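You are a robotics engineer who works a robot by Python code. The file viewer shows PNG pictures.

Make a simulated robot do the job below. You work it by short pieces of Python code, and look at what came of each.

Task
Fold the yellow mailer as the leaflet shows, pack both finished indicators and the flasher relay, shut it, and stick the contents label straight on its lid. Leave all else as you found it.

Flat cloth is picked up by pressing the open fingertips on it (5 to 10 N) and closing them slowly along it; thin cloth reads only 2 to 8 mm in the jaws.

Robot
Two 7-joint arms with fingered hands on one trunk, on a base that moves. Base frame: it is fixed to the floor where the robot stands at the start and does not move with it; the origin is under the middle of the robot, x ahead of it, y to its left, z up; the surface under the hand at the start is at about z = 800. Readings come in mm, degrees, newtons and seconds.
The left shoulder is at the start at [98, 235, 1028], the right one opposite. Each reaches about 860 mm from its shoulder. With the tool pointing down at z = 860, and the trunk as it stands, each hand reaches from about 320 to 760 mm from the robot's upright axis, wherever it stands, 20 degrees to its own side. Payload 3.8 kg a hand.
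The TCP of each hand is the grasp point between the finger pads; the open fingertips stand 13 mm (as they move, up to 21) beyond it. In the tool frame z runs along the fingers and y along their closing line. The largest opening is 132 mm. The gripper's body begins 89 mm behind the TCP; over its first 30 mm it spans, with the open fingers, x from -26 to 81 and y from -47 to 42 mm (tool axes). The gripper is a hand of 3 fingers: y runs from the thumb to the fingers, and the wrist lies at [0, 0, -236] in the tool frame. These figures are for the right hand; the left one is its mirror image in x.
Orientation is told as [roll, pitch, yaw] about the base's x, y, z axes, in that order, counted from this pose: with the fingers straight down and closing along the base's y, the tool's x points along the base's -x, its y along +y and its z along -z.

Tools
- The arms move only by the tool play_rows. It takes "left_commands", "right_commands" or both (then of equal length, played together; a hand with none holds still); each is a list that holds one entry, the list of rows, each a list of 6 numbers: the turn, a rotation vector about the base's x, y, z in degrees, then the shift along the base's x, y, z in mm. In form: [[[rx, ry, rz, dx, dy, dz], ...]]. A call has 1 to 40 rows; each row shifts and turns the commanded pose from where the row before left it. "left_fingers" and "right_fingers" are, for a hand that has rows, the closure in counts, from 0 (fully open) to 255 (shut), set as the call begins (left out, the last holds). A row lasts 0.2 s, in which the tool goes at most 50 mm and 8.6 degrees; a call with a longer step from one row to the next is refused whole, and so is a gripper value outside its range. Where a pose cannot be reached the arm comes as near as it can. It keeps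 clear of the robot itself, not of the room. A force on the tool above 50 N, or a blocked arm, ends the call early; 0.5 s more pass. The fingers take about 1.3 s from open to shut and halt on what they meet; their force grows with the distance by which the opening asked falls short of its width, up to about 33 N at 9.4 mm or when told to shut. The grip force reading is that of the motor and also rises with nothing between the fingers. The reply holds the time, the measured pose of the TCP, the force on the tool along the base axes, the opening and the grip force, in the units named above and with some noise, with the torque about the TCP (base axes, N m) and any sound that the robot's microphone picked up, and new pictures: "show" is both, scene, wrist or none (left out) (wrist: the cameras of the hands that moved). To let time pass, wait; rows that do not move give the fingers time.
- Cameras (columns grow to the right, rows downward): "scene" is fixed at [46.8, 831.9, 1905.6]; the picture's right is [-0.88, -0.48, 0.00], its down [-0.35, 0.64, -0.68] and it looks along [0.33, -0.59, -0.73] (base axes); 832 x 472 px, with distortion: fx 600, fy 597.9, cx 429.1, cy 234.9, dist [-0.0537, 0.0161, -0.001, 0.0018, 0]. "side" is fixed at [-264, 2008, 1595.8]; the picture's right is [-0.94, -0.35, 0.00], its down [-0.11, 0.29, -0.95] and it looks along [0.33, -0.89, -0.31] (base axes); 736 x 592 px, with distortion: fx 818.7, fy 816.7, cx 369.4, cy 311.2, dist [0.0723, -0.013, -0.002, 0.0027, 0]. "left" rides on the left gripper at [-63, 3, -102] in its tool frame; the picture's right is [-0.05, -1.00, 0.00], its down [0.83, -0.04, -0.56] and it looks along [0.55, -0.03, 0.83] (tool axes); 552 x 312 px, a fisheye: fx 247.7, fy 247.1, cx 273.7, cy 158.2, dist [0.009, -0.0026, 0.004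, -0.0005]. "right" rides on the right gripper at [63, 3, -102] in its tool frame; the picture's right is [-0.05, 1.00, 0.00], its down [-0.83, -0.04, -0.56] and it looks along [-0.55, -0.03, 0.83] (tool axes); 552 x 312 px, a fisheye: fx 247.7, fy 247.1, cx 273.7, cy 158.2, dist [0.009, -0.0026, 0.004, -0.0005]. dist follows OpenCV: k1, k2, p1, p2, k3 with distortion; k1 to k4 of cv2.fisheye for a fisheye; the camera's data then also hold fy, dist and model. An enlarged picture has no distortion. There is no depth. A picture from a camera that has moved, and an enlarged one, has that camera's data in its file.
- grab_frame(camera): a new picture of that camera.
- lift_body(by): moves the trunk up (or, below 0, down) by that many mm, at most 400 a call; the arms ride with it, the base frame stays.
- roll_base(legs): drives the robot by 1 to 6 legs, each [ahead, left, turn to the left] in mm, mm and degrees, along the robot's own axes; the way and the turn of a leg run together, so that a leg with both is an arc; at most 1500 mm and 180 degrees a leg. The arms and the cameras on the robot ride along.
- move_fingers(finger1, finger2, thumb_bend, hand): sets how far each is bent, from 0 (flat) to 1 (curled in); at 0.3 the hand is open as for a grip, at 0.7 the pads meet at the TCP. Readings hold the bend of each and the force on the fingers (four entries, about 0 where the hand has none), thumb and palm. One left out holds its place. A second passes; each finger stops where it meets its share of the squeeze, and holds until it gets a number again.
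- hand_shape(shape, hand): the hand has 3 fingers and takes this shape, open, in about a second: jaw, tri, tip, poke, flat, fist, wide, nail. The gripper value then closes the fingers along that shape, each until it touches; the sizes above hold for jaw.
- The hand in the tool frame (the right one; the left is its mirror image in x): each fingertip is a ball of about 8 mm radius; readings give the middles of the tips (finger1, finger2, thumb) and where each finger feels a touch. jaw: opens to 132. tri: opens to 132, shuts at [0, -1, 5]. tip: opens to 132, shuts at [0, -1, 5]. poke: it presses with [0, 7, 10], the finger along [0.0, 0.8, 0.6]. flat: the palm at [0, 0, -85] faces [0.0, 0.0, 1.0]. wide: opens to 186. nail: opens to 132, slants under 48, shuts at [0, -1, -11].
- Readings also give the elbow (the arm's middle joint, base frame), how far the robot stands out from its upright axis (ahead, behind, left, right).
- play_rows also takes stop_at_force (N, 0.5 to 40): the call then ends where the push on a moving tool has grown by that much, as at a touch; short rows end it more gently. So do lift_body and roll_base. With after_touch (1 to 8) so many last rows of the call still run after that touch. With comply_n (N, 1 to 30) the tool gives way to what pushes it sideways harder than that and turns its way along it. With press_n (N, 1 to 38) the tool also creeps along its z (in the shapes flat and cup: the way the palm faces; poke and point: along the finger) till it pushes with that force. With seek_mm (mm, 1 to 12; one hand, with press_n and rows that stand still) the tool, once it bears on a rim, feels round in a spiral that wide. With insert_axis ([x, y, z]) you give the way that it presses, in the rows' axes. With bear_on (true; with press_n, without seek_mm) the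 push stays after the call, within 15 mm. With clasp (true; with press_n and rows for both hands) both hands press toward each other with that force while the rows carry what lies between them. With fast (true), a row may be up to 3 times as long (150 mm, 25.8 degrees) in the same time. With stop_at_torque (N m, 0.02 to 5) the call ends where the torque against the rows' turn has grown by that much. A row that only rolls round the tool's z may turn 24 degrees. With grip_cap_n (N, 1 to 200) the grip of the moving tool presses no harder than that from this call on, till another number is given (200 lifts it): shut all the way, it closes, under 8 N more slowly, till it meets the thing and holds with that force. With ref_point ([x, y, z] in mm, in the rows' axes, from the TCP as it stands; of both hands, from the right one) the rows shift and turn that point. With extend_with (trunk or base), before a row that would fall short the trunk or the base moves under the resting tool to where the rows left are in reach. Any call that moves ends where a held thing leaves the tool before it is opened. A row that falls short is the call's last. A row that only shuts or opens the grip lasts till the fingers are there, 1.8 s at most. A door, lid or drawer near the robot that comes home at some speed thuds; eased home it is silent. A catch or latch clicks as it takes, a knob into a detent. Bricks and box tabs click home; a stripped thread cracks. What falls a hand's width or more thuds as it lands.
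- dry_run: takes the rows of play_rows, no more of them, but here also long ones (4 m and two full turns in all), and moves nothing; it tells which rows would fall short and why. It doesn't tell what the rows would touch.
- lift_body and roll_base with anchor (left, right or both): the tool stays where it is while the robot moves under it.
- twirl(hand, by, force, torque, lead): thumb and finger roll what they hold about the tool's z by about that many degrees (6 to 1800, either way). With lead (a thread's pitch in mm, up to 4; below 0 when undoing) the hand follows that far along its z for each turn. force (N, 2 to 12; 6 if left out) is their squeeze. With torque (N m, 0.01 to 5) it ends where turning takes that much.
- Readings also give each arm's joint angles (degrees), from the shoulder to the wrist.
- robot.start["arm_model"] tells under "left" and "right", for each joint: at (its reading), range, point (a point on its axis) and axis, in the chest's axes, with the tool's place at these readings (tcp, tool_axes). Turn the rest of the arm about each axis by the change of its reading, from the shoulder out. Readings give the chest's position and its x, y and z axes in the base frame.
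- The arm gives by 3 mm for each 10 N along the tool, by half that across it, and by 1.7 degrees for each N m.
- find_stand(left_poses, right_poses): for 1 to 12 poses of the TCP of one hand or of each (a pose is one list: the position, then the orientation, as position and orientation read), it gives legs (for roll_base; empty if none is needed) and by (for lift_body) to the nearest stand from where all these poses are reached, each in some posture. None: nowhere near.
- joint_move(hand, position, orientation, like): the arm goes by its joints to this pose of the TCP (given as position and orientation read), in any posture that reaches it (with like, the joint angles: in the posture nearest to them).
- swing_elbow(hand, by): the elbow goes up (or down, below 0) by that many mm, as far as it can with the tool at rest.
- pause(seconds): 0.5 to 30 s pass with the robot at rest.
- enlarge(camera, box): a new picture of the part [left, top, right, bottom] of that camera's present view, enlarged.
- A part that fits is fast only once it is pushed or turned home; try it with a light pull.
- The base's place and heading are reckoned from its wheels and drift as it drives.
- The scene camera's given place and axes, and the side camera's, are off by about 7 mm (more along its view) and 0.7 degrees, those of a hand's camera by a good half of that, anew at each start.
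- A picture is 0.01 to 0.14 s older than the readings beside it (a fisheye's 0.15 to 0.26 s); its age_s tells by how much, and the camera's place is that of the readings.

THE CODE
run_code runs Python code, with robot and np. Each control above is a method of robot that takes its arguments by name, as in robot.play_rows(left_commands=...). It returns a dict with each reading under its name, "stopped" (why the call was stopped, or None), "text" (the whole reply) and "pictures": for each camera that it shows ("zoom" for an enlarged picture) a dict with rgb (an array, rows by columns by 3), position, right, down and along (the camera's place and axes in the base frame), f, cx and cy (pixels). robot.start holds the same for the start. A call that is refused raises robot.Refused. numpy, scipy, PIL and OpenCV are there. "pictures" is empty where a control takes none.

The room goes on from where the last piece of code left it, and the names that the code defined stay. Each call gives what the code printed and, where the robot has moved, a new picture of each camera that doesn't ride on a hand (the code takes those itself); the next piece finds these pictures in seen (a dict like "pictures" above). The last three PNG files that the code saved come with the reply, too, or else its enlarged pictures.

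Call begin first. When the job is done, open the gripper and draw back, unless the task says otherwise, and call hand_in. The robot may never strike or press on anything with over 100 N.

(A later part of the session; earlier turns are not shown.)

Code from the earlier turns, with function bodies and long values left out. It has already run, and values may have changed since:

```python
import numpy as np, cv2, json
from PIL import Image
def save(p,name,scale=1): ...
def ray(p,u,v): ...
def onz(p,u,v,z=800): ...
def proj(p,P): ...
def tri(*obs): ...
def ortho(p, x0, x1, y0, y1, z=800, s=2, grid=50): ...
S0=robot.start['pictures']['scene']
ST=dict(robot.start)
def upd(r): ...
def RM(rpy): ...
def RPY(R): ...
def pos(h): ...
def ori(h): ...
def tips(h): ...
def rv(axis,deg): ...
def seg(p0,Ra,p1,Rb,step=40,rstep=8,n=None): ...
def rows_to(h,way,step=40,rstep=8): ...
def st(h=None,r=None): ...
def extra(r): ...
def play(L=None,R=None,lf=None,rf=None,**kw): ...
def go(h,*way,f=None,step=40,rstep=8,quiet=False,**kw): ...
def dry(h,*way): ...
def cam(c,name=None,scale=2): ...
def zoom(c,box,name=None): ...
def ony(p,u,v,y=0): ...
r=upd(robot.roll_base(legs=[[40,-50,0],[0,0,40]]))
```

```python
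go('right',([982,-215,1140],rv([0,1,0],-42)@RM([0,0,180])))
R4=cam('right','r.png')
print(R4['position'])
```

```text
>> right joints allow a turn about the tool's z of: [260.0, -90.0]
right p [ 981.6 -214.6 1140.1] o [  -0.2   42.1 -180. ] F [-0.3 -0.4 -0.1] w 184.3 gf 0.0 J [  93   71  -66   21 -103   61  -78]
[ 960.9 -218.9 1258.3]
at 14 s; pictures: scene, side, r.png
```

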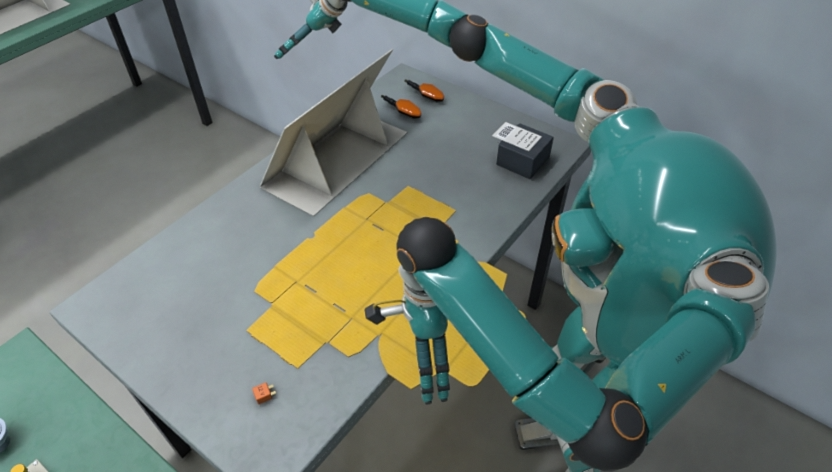

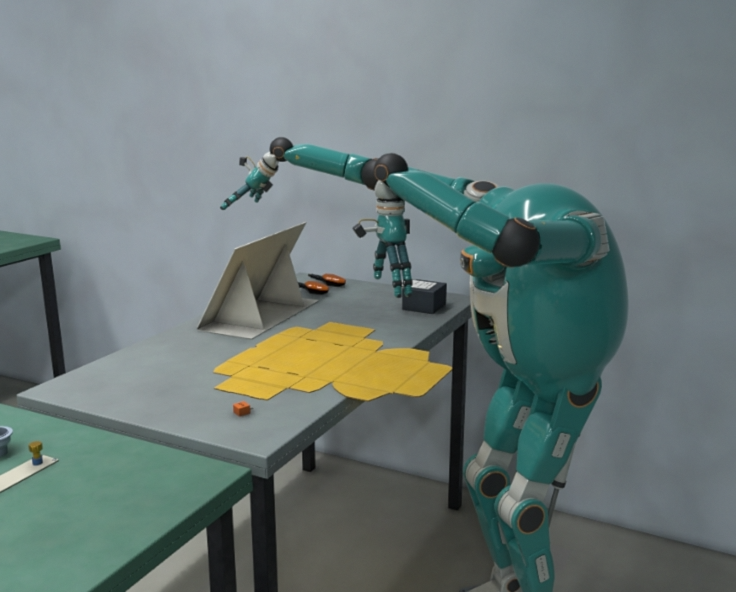

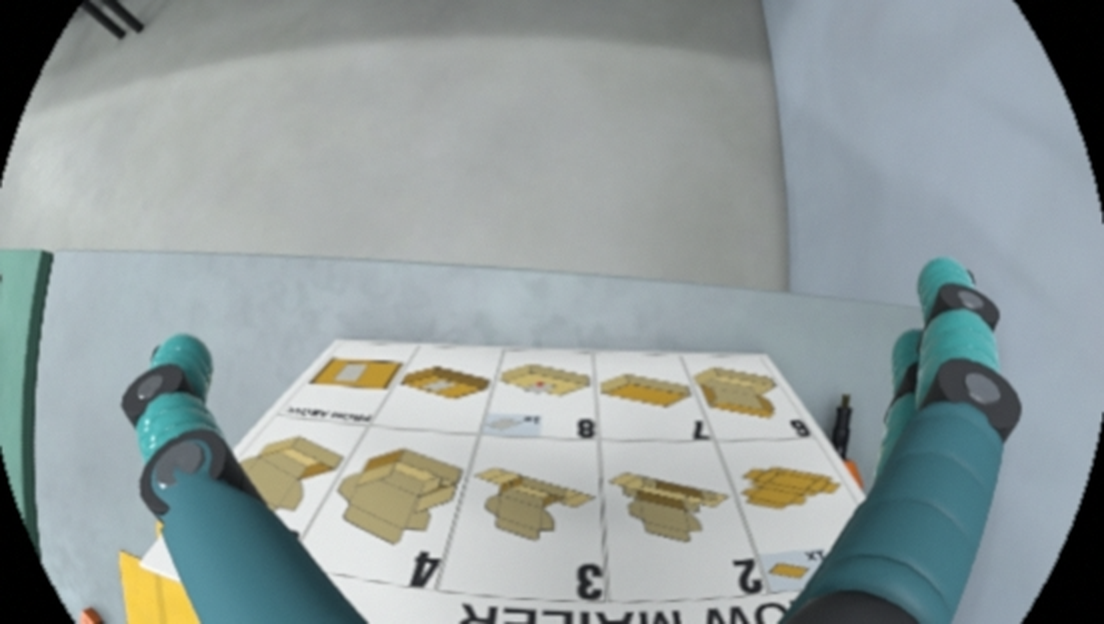

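```python
A=onz(R4,383,177,803); B=onz(R4,168,170,803); print(A,B)
ex=(B-A)/np.linalg.norm(B-A)
T,e=tri((R4,70,283),(S0,284,128)); print(T,e)
up=T-B; up-=ex*(up@ex); Hh=np.linalg.norm(up); up/=Hh; W=np.linalg.norm(B-A); print(W,Hh,up)
def board(p,u0,u1,v0,v1,s):
    us=np.arange(u0,u1,1/s); vs=np.arange(v1,v0,-1/s)
    V,U=np.meshgrid(vs,us,indexing='ij')
    P=A+U.reshape(-1,1)*ex+V.reshape(-1,1)*up
    uv=proj(p,P).reshape(*U.shape,2).astype(np.float32)
    return cv2.remap(np.ascontiguousarray(p['rgb']),uv[...,0],uv[...,1],cv2.INTER_CUBIC)
def cell(u0,u1,v0,v1,s=5):
    P=[A+u*ex+v*up for u in(u0,u1) for v in(v0,v1)]
    uv=proj(R4,P); b=[max(0,uv[:,0].min()-3),max(0,uv[:,1].min()-3),min(551,uv[:,0].max()+3),min(311,uv[:,1].max()+3)]
    z=zoom('right',b)
    return board(z,u0,u1,v0,v1,s)
rowsI=[]
for v0,v1 in((Hh*0.44,Hh*0.92),(0,Hh*0.48)):
    rowsI.append([cell(W*i/5-3,W*i/5-3+W/5+6,v0,v0+Hh*0.48) for i in range(5)])
hh=min(c.shape[0] for r_ in rowsI for c in r_); ww=min(c.shape[1] for r_ in rowsI for c in r_)
cs=[c[:hh,:ww] for r_ in rowsI for c in r_]
Image.fromarray(np.hstack(cs[0:3])).save('a.png');Image.fromarray(np.hstack(cs[3:6])).save('b.png');Image.fromarray(np.hstack(cs[6:10])).save('c.png')
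```

```text
[ 982.1 -413.9  803. ] [1012.4    8.1  803. ]
[ 865.8   17.6 1067.3] [6.5, 6.5]
423.0263939032728 302.39114526060956 [-0.5  0.   0.9]
at 14 s; pictures: a.png, b.png, c.png
```

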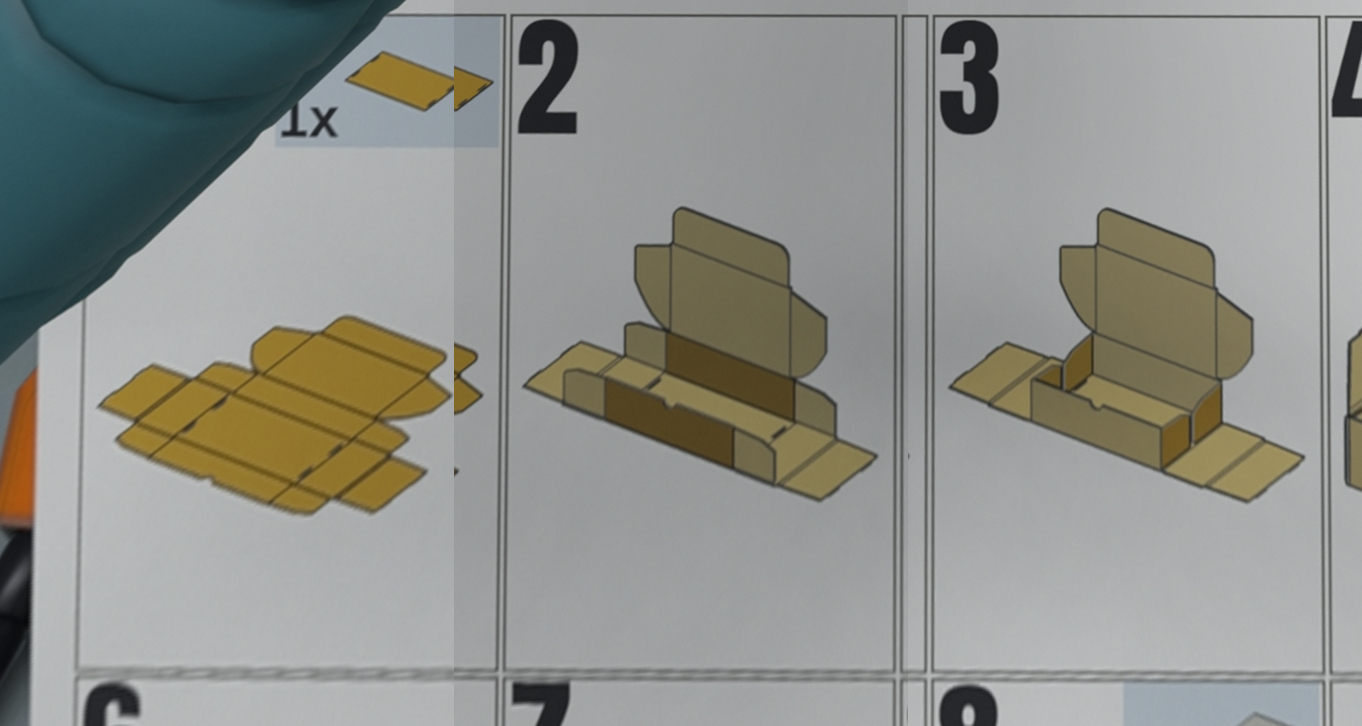

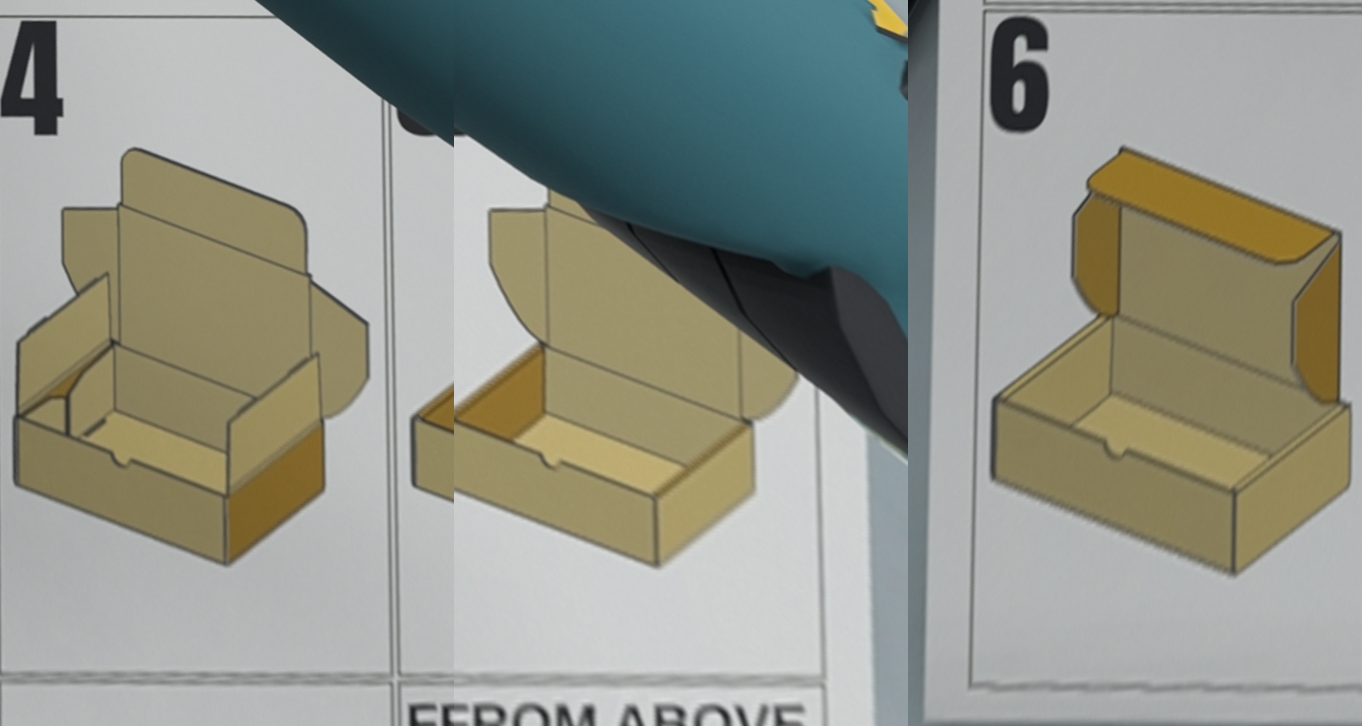

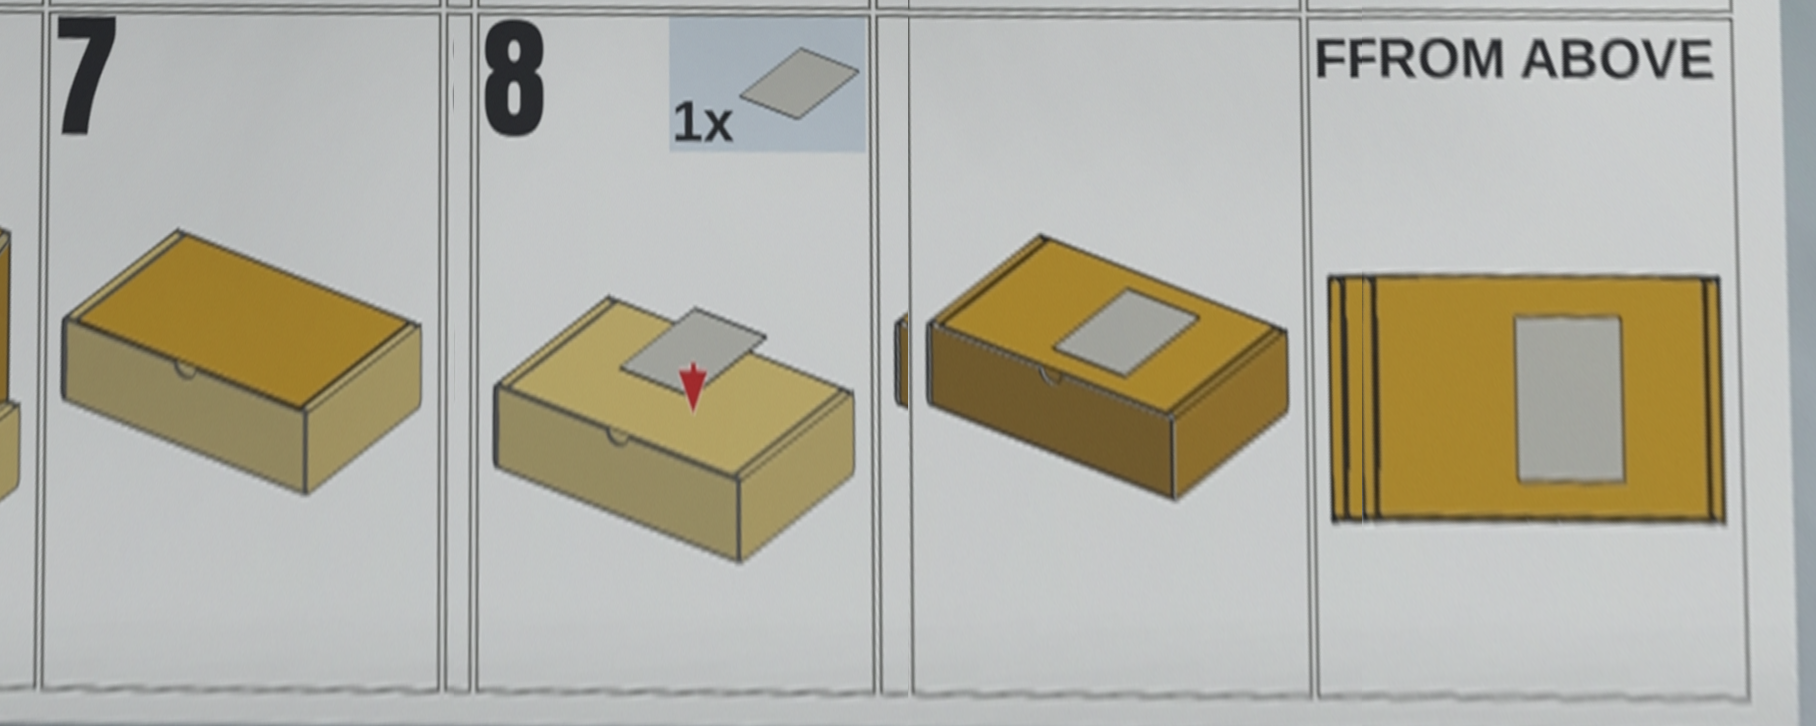

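```python
Image.fromarray(cell(W*0.56,W*1.0,0,Hh*0.48,7)).save('a.png')
Image.fromarray(cell(W*0.1,W*0.9,Hh*0.5,Hh*1.02,3)).save('b.png')
Image.fromarray(cell(W*0.56,W*1.0,Hh*0.46,Hh*0.92,7)).save('c.png')
```

```text
at 14 s; pictures: a.png, b.png, c.png
```

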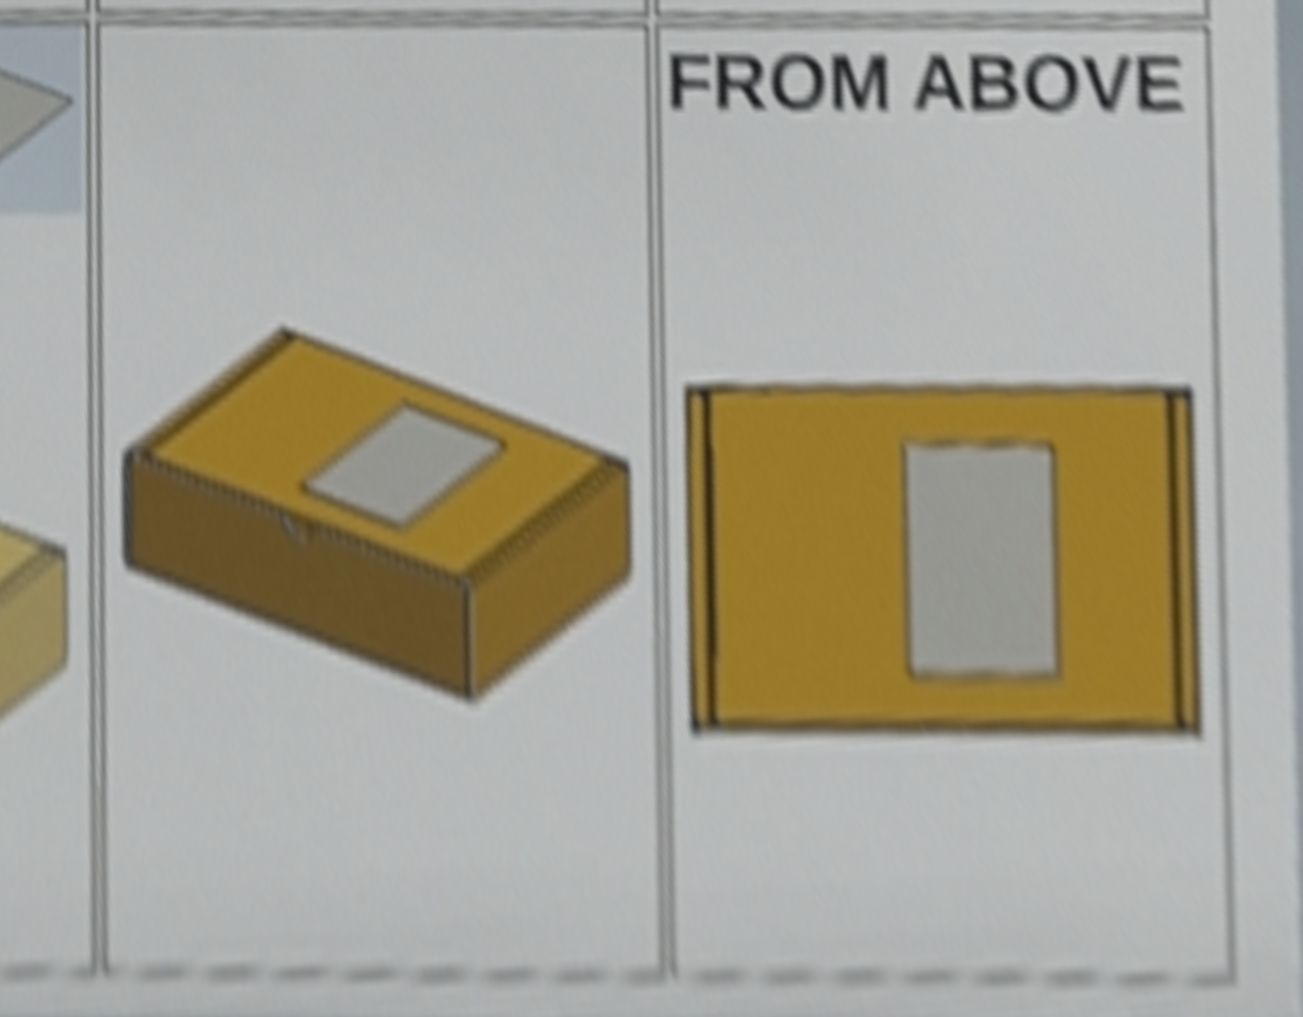

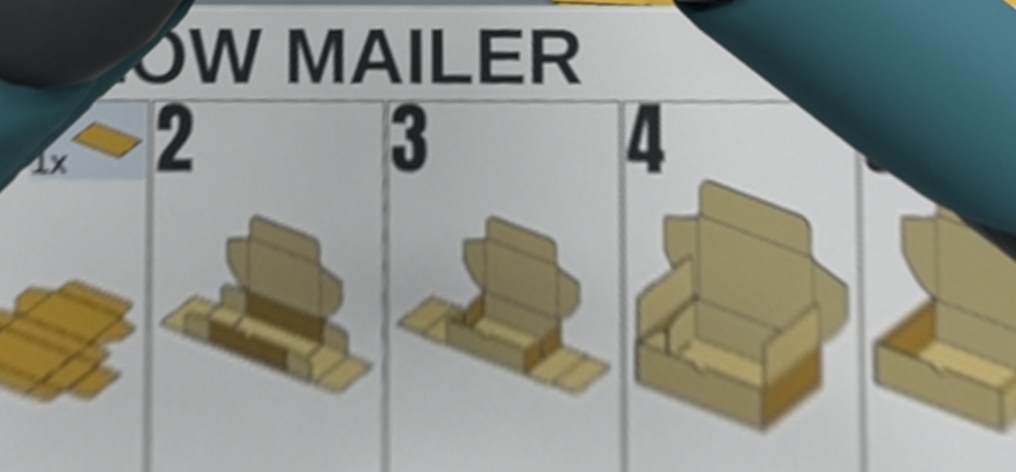

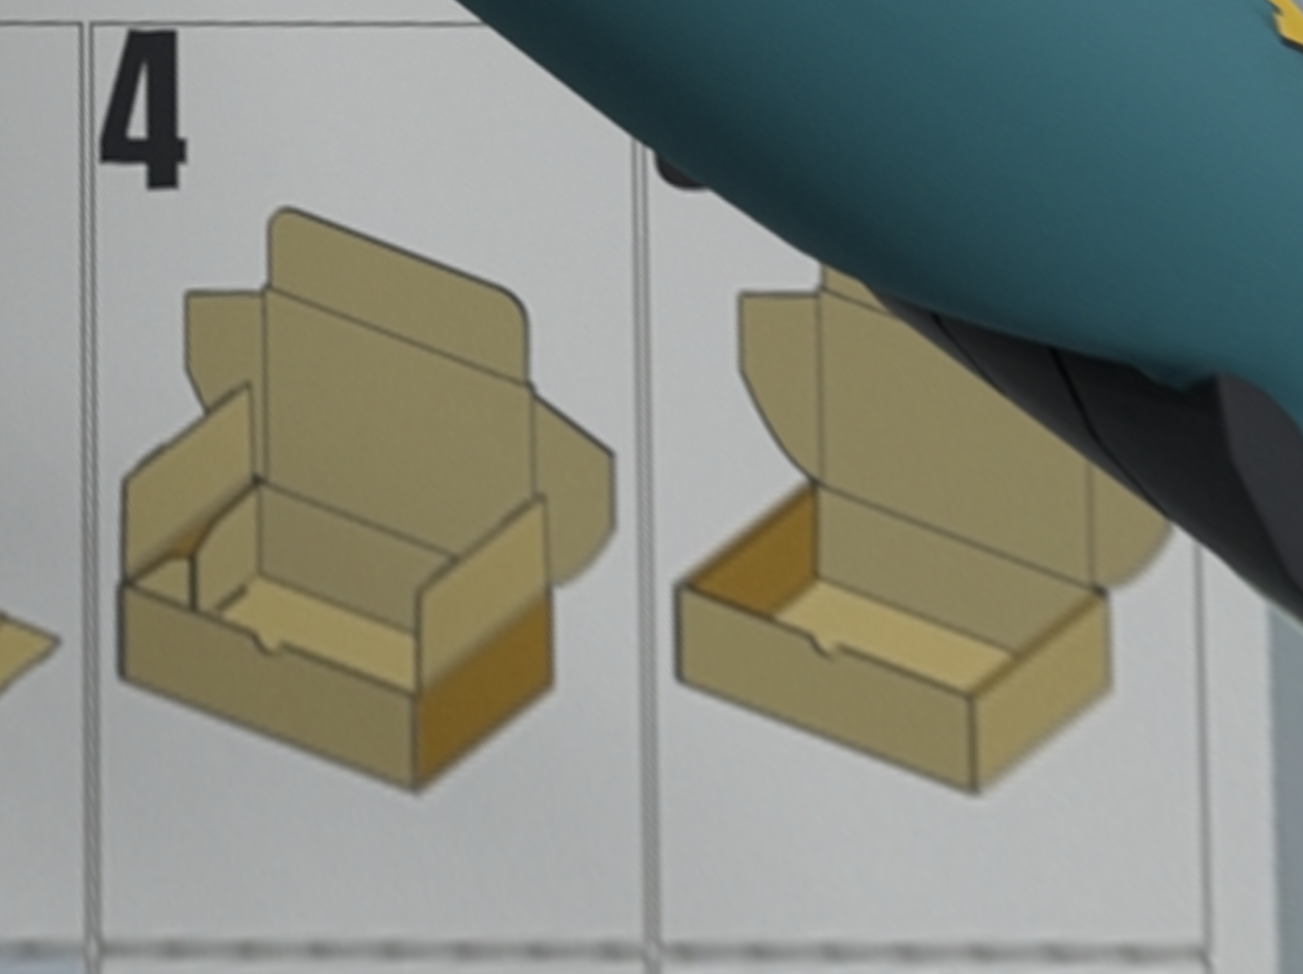

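```python
go('right',([880,-300,1200],rv([0,1,0],-40)@RM([0,0,180])),([800,-480,1150],rv([0,1,0],-35)@RM([0,0,165])))
R5=cam('right','r.png')
uv=proj(R5,[[980,-450,800],[980,-650,800],[760,-450,800],[760,-650,800]]); print(uv)
Z5=zoom('right',[uv[:,0].min(),uv[:,1].min(),uv[:,0].max(),uv[:,1].max()],'z.png')
```

```text
>> right joints allow a turn about the tool's z of: [290.0, -100.0]
right p [ 800.4 -480.8 1149.3] o [-10.5  33.7 161.8] F [0.9 0.2 1.3] w 184.3 gf 0.0 J [ 81 125 -81  69 -71  60 -70]
[[268.5  72.7]
 [363.3  47.2]
 [297.6 179.6]
 [397.4 152.7]]
at 16 s; pictures: scene, side, r.png, z.png
```

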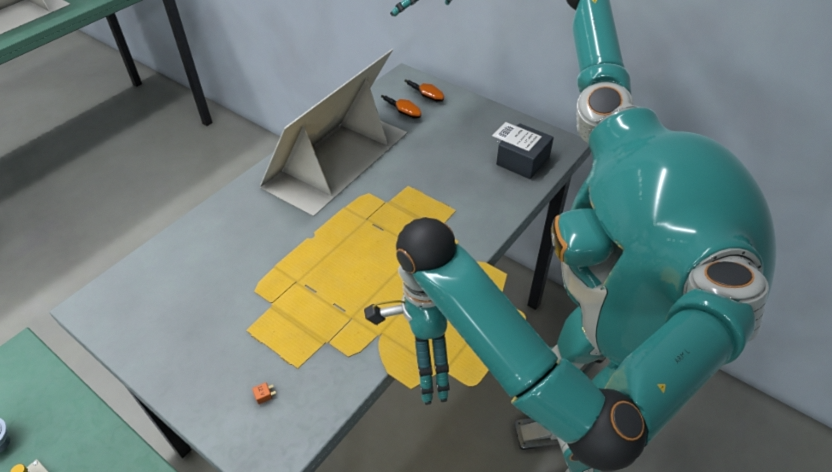

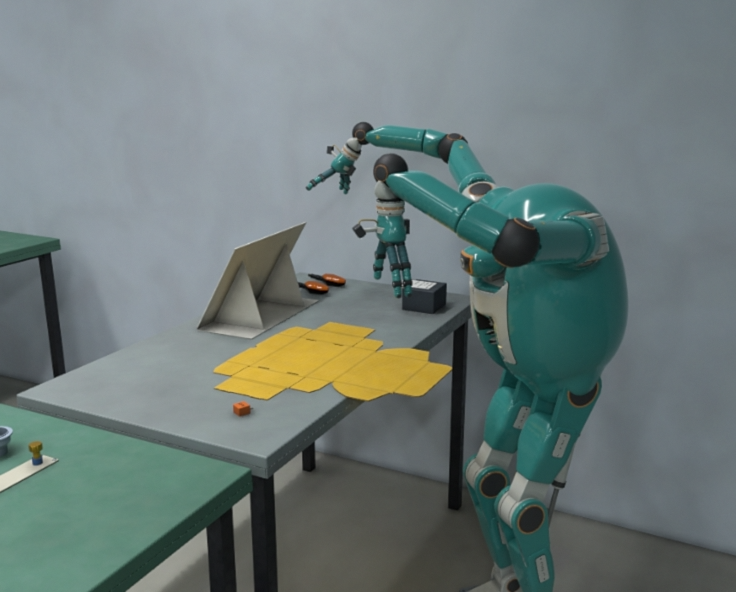

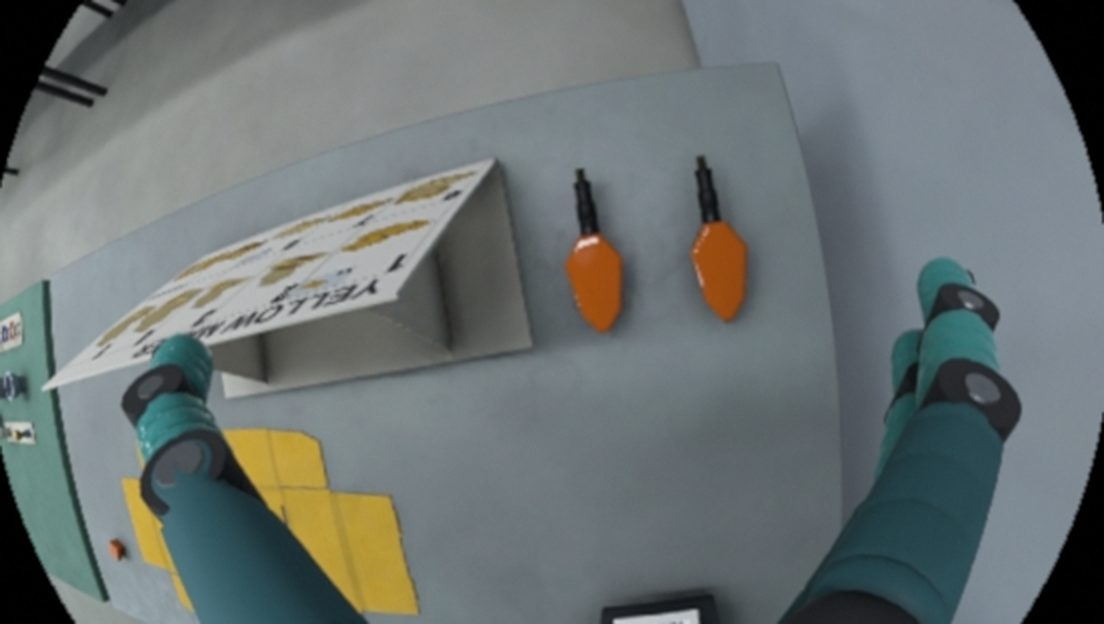

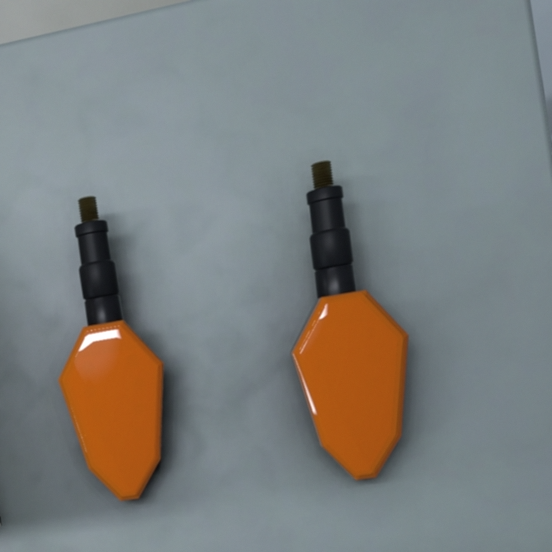

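```python
print(ST['right_elbow'])
print('table right edge',onz(R5,388,31),onz(R5,416,150),onz(R5,421,250))
print('wall floor',onz(R5,343,5,0),onz(R5,350,33,0),onz(R4,385,30,0),onz(R4,394,140,0))
for n,(u,v) in dict(t1=(88,197),e1=(130,500),w1a=(60,378),w1b=(163,365),t2=(320,162),e2=(365,479),w2a=(293,355),w2b=(408,335)).items(): print(n,onz(Z5,u,v,820))
def st(h=None,r=None):
    for g in ([h] if h else ['left','right']):
        print(g,'p',pos(g),'o',np.array(ST[g+'_orientation']),'F',np.array(ST[g+'_wrist_force']),'w',ST[g+'_grip_width'],'gf',ST[g+'_gripper_force'],'J',np.round(ST[g+'_joint angles']).astype(int),'el',np.round(ST[g+'_elbow']).astype(int))
go('right',([740,-300,1170],rv([0,1,0],-35)@RM([0,0,175])),([620,90,1080],rv([0,1,0],-33)@RM([0,0,177])))
R6=cam('right','r.png')
Image.fromarray(ortho(R6,200,850,-230,450,801,1.6)).save('o.png')
```

```text
[367.7, -475.1, 1303.8]
table right edge [1004.9 -717.   800. ] [ 754.9 -689.8  800. ] [ 551.9 -662.4  800. ]
wall floor [1601.8 -897.2    0. ] [1407.4 -866.9    0. ] [1964.9 -936.9    0. ] [1219.6 -847.1    0. ]
t1 [ 936.  -485.7  820. ]
e1 [ 782.4 -466.7  820. ]
w1a [ 851.4 -448.4  820. ]
w1b [ 843.4 -499.9  820. ]
t2 [ 917.4 -597.2  820. ]
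e2 [ 764.  -577.9  820. ]
w2a [ 830.7 -561.2  820. ]
w2b [ 825.2 -614.2  820. ]
   >> right joints allow a turn about the tool's z of: [160.0, -190.0]
right p [ 621.7   91.2 1080.1] o [ -2.1  33.  176.1] F [-0.1  0.1 -0.1] w 184.3 gf 0.0 J [  93   64  -65  107 -113  103   12] el [ 535 -198 1242]
at 20 s; pictures: scene, side, r.png, o.png
```

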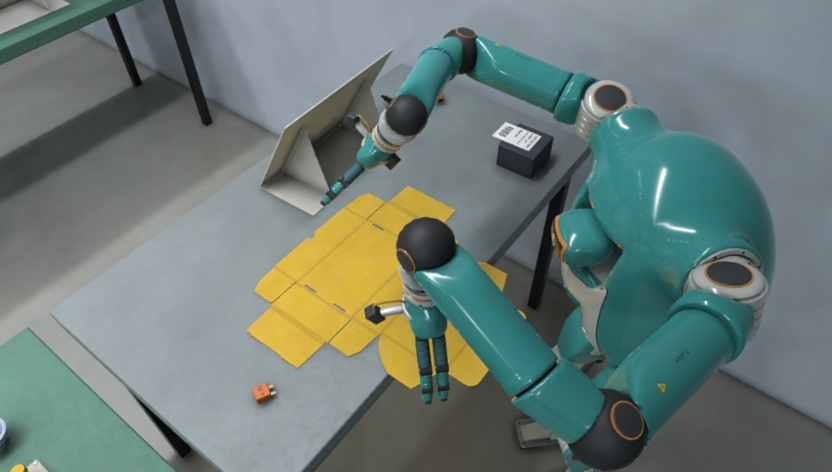

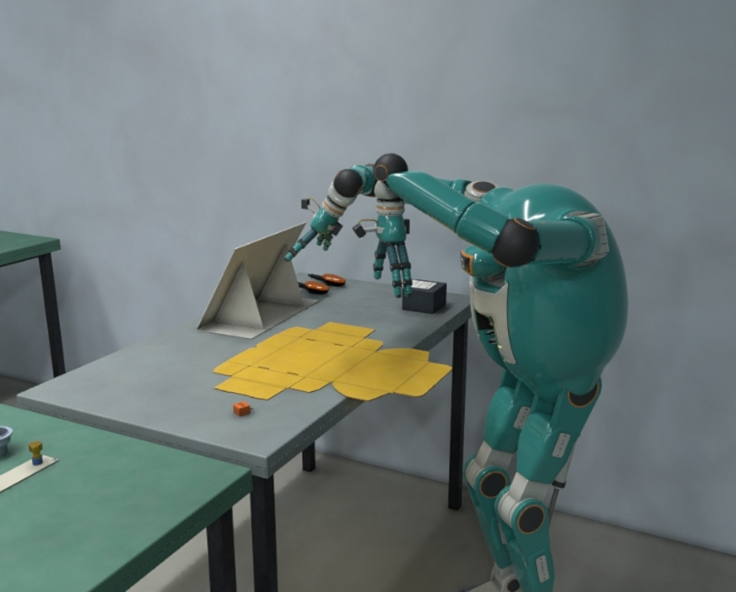

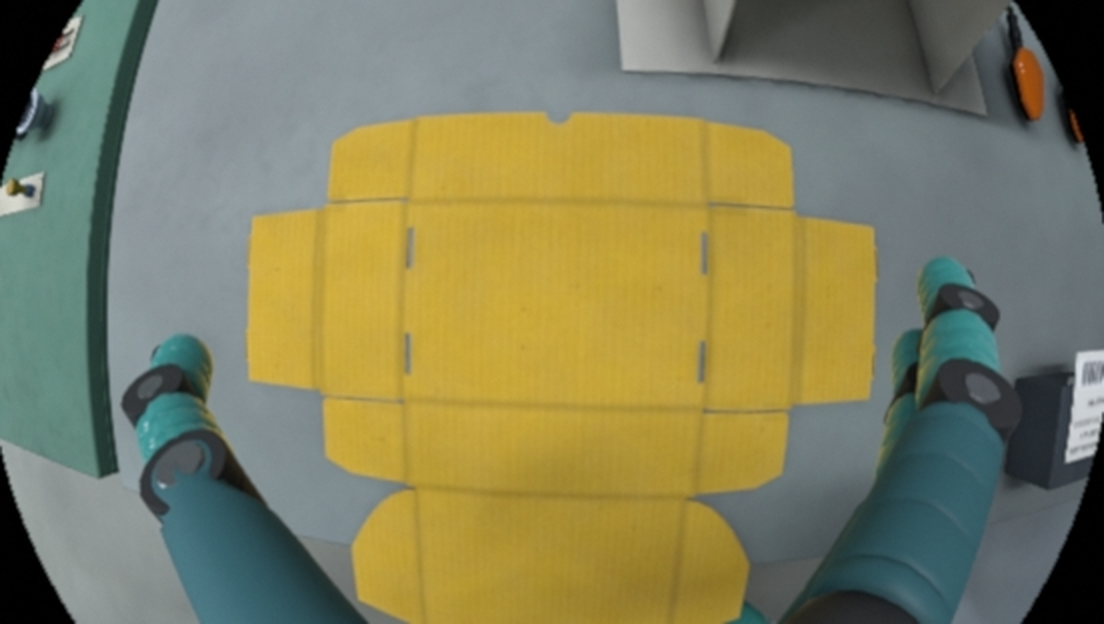

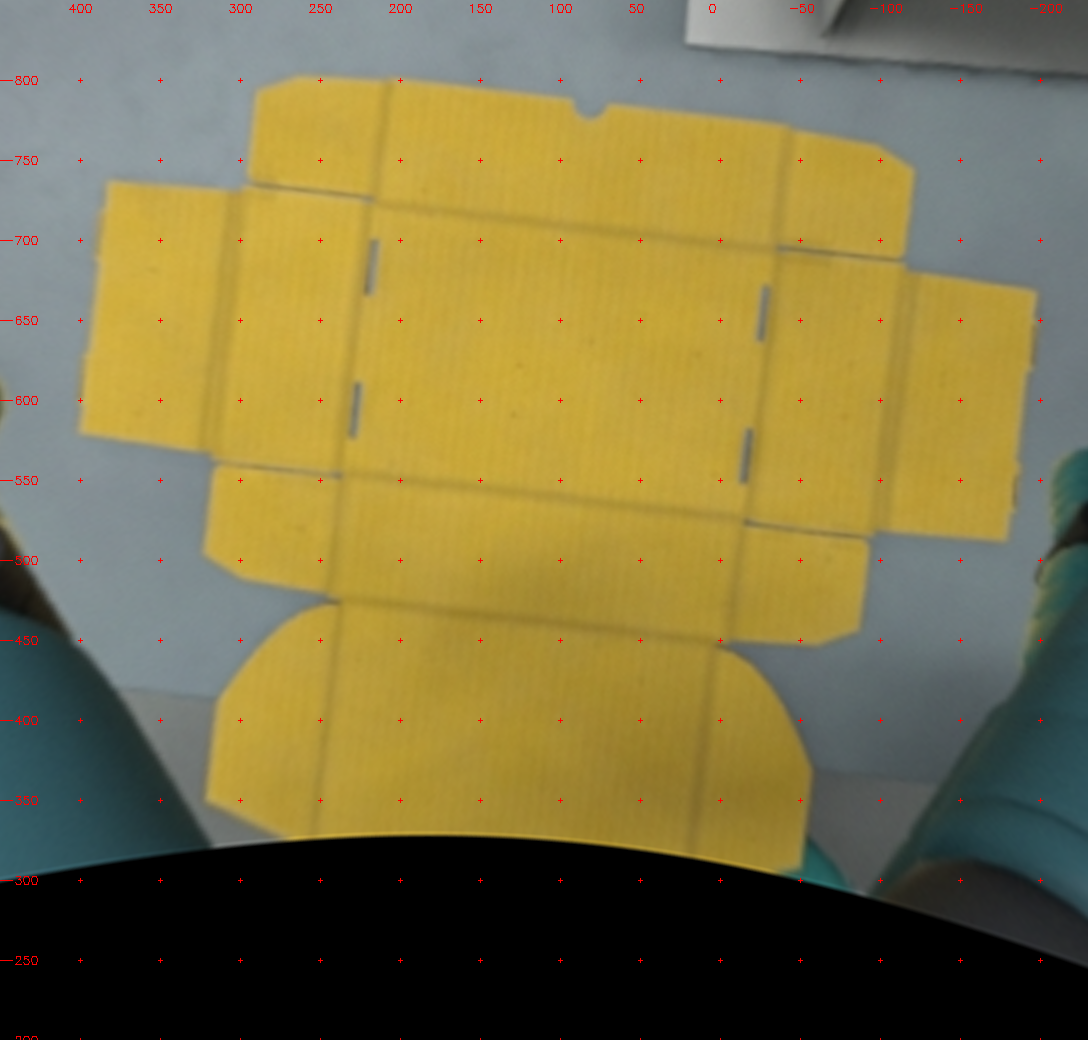

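```python
BX=dict(c=np.array([624.,100.,800.]),a=-6.3)
def Rb(): return rv([0,0,1],BX['a'])
def B2W(u,v,w=0): return BX['c']+Rb()@np.array([u,v,w],float)
def W2B(P): return (np.array(P,float)-BX['c'])@Rb()
def orthoB(ps,u0,u1,v0,v1,w=0,s=2,grid=50):
    us=np.arange(u1,u0,-1/s); vs=np.arange(v1,v0,-1/s)
    U,V=np.meshgrid(us,vs,indexing='ij')
    P=np.stack([U.ravel(),V.ravel(),np.full(U.size,w)],-1)@Rb().T+BX['c']
    out=np.zeros((*U.shape,3),np.uint8)
    for p in (ps if isinstance(ps,list) else [ps]):
        uv=proj(p,P).reshape(*U.shape,2).astype(np.float32)
        im=cv2.remap(np.ascontiguousarray(p['rgb']),uv[...,0],uv[...,1],cv2.INTER_CUBIC)
        H_,W_=p['rgb'].shape[:2]
        m=(uv[...,0]>1)&(uv[...,0]<W_-2)&(uv[...,1]>1)&(uv[...,1]<H_-2)
        out[m]=im[m]
    im=out
    if grid:
        for x in np.arange(np.ceil(u0/grid)*grid,u1,grid):
            r=int(round((u1-x)*s)); cv2.putText(im,str(int(x)),(2,r+4),0,0.4,(255,0,0),1)
            for y in np.arange(np.ceil(v0/grid)*grid,v1,grid):
                c=int(round((v1-y)*s)); cv2.drawMarker(im,(c,r),(255,0,0),cv2.MARKER_CROSS,5,1)
        for y in np.arange(np.ceil(v0/grid)*grid,v1,grid):
            c=int(round((v1-y)*s)); cv2.putText(im,str(int(y)),(c-12,12),0,0.4,(255,0,0),1)
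    return im
tiles=[zoom('right',[x,y,x+150,y+110]) for x in(110,210,310) for y in(45,130,200)]
Image.fromarray(orthoB([R6]+tiles,-300,180,-10,310,1,3,20)).save('a.png')
Image.fromarray(orthoB([R6]+tiles,-300,180,-310,10,1,3,20)).save('b.png')
```

```text
at 20 s; pictures: a.png, b.png
```

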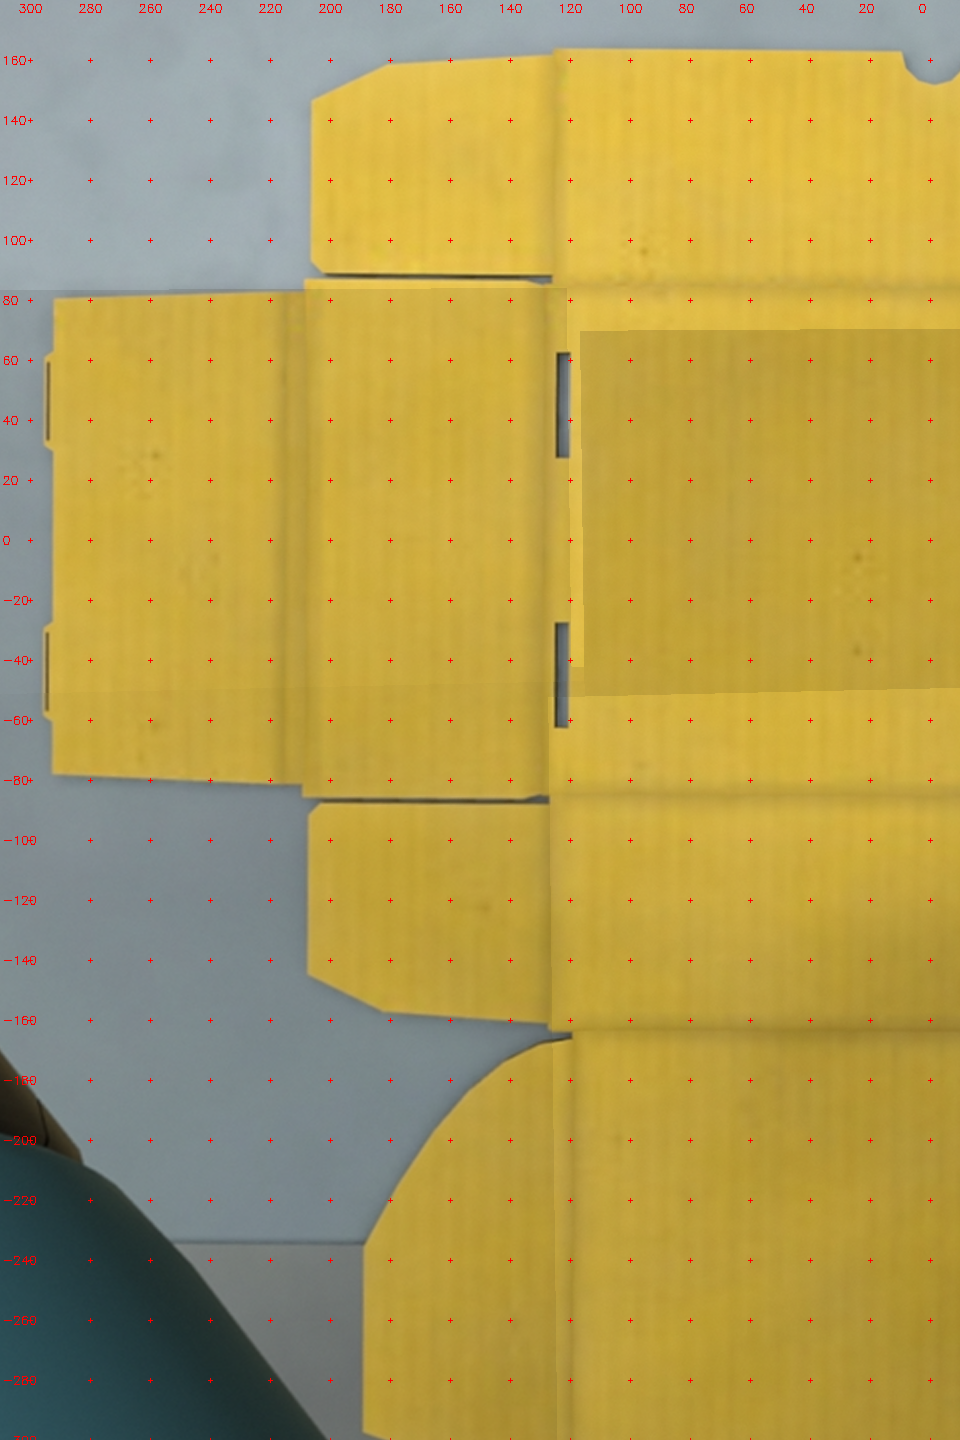

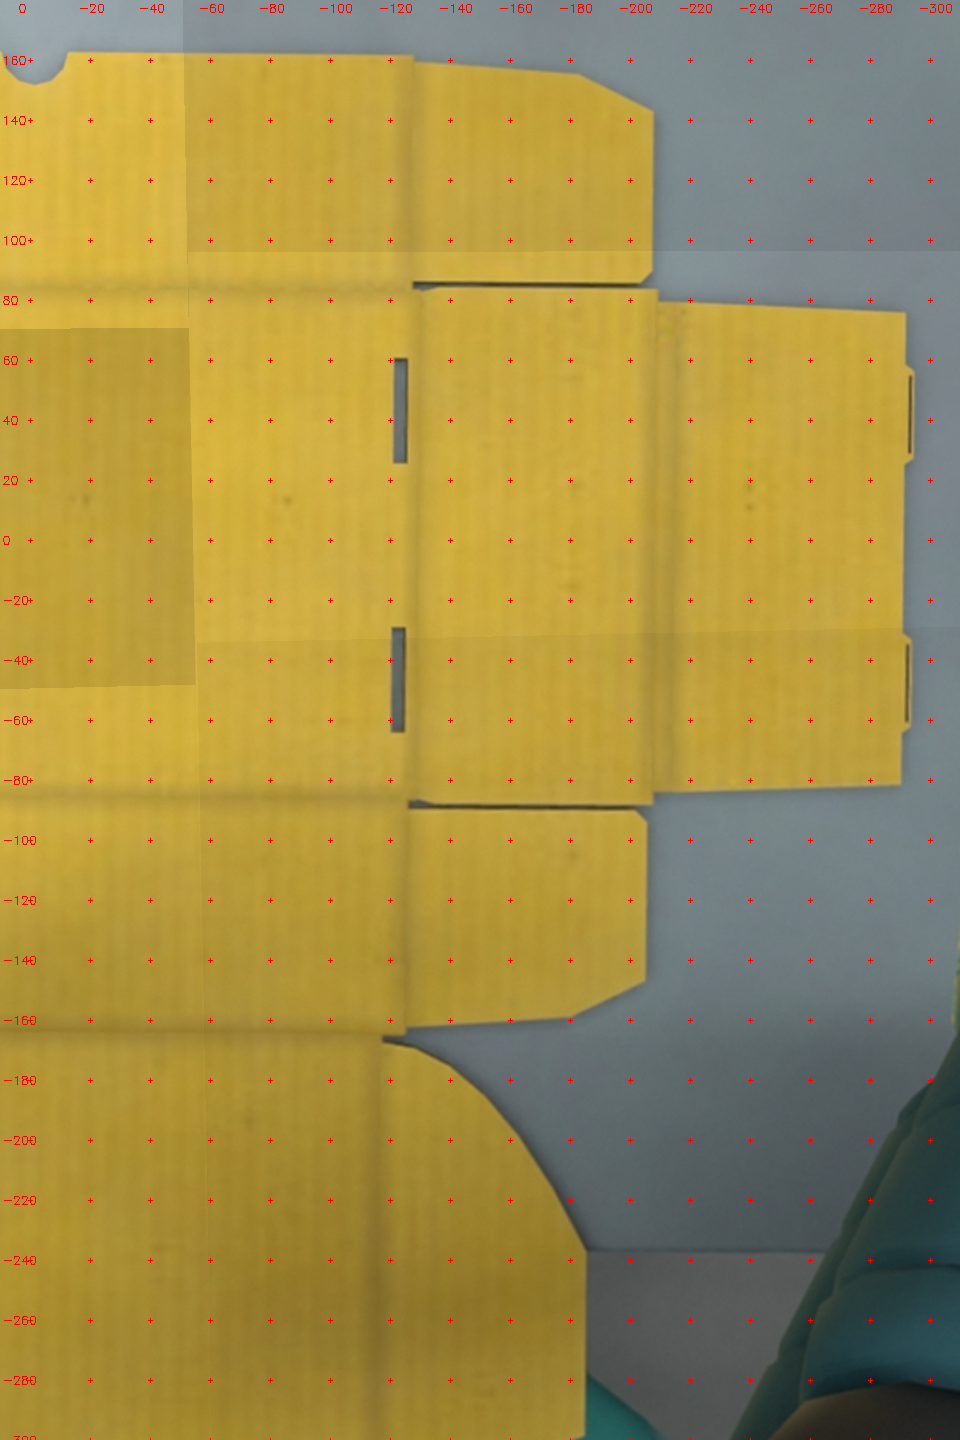

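```python
BX['a']=-6.75; BX['c']=np.array([623.5,100.,800.])
r=upd(robot.roll_base(legs=[[0,0,-46.75],[-58,0,0],[0,219,0]])); extra(r); st()
for k in ['chest position','stands out','robot x, y, heading']: print(k,ST[k])
```

```text
left p [ 498.5  311.4 1124. ] o [ 0.1  0.1 -6.4] F [ 0.  -0.2 -0.1] w 132.0 gf 0.0 J [ 94  58 -50  92 -82 113 -32] el [ 355  544 1239]
right p [ 509.  -153.1 1081.1] o [ -1.8  32.7 129.7] F [ 0.1 -0.2 -0.3] w 184.3 gf 0.0 J [  93   64  -65  106 -112  103   12] el [ 240 -292 1242]
chest position [-4.3, 173.4, 1178.9]
stands out [615.0, 280.0, 483.0, 500.0]
robot x, y, heading [3.8, 169.8, -6.8]
at 25 s; pictures: scene, side
```

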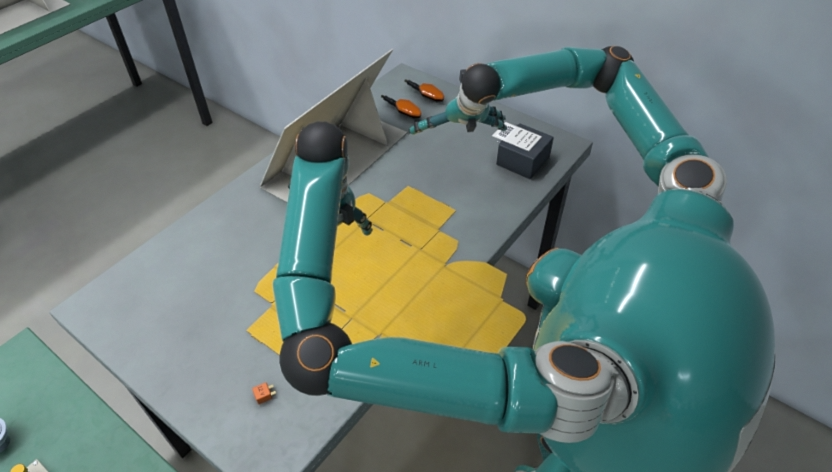

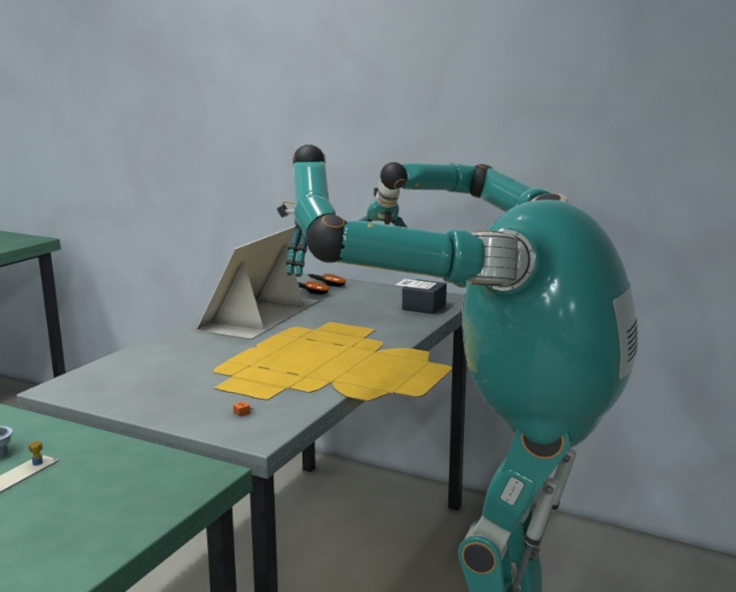

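```python
go('left',([520,330,1020],[0,0,-66]))
def handview(h,c='side',s=3):
    p=seen[c] if c in seen else cam(c)
    P=pos(h); R=ori(h)
    pts=[P+R@np.array([0,y,z]) for y in(-110,110) for z in(-170,40)]
    uv=proj(p,pts); z=zoom(c,[uv[:,0].min(),uv[:,1].min(),uv[:,0].max(),uv[:,1].max()])
    ys=np.arange(-110,110,1/s); zs=np.arange(-170,40,1/s)
    Z,Y=np.meshgrid(zs,ys,indexing='ij')
    Q=P+np.stack([0*Y.ravel(),Y.ravel(),Z.ravel()],-1)@R.T
    uv=proj(z,Q).reshape(*Z.shape,2).astype(np.float32)
    im=cv2.remap(np.ascontiguousarray(z['rgb']),uv[...,0],uv[...,1],cv2.INTER_CUBIC)
    im=np.clip((im/255.)**0.6*255,0,255).astype(np.uint8)
    for y in range(-100,110,20):
        for zz in range(-160,40,20): cv2.drawMarker(im,(int((y+110)*s),int((zz+170)*s)),(255,0,0),cv2.MARKER_CROSS,5,1)
    for t in ST[h+'_fingertips']: cv2.circle(im,(int((t[1]+110)*s),int((t[2]+170)*s)),8*s,(255,255,0),1)
    return im
ims=[]
for shape,f in(('jaw',0),('jaw',255),('nail',0),('nail',170),('nail',255),('poke',None),('flat',None),('fist',None),('tip',255)):
    r=upd(robot.hand_shape(shape=shape,hand='left'))
    if f: play(L=[[0]*6]*8,lf=f)
    print(shape,f,ST['left_fingertips'],ST['left_bend'],ST['left_grip_width'])
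    ims.append(handview('left'))
for i,n in enumerate('abc'): Image.fromarray(np.hstack(ims[3*i:3*i+3])).save(n+'.png')
```

```text
>> left joints allow a turn about the tool's z of: [70.0, -270.0]
left p [ 520.6  331.4 1018.8] o [  0.   -0.1 -66.5] F [0.2 0.1 0.2] w 132.0 gf 0.1 J [ 88  61 -62  94 -86  97 -98] el [ 343  569 1214]
jaw 0 [[-12.7, 75.2, 5.2], [11.7, 73.9, 4.8], [0.4, -75.1, 4.0]] [0.3, 0.3, 0.3] 132.0
   >> left_mean force: [-0.04, 0.1, 0.05] | right_mean force: [0.02, -0.05, -0.02] | left joints allow a turn about the tool's z of: [70.0, -270.0]
jaw 255 [[-12.3, -3.0, 1.2], [12.2, -3.3, 1.1], [0.5, 1.3, -1.4]] [0.75, 0.75, 0.75] 0.0
nail 0 [[-12.0, 67.6, 7.9], [12.7, 68.1, 7.7], [-0.5, -69.9, 6.9]] [0.33, 0.33, 0.32] 132.1
   >> left_mean force: [0.01, -0.04, -0.06] | right_mean force: [0.0, -0.02, -0.04] | left joints allow a turn about the tool's z of: [70.0, -270.0]
nail 170 [[-12.1, 29.6, -11.1], [11.9, 28.8, -11.2], [-0.2, -31.0, -11.3]] [0.61, 0.61, 0.42] 41.1
   >> left_mean force: [0.0, 0.08, -0.05] | right_mean force: [0.12, 0.0, -0.02] | left joints allow a turn about the tool's z of: [70.0, -270.0]
nail 255 [[-12.2, 0.3, -12.6], [12.1, 0.8, -13.3], [0.4, -3.6, -15.7]] [0.78, 0.78, 0.9] 0.0
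poke None [[-12.3, 15.1, -17.9], [12.5, 15.4, -18.0], [0.2, 26.7, -14.1]] [0.73, 0.73, 1.0] 0.0
flat None [[-12.1, 12.9, 13.9], [12.3, 13.3, 15.4], [-0.9, 20.6, 2.0]] [0.62, 0.62, 0.16] 0.0
fist None [[-12.4, -33.6, -74.8], [11.2, -34.7, -77.2], [-0.2, 11.9, -5.3]] [1.0, 1.0, 0.92] 0.0
   >> left_mean force: [-0.02, 0.03, -0.14] | right_mean force: [0.03, 0.0, -0.01] | left joints allow a turn about the tool's z of: [70.0, -270.0]
tip 255 [[-12.2, -27.4, -17.3], [12.3, -28.4, -18.3], [0.2, -1.6, 3.7]] [0.89, 0.89, 0.83] 0.2
at 61 s; pictures: scene, side, a.png, b.png, c.png
```

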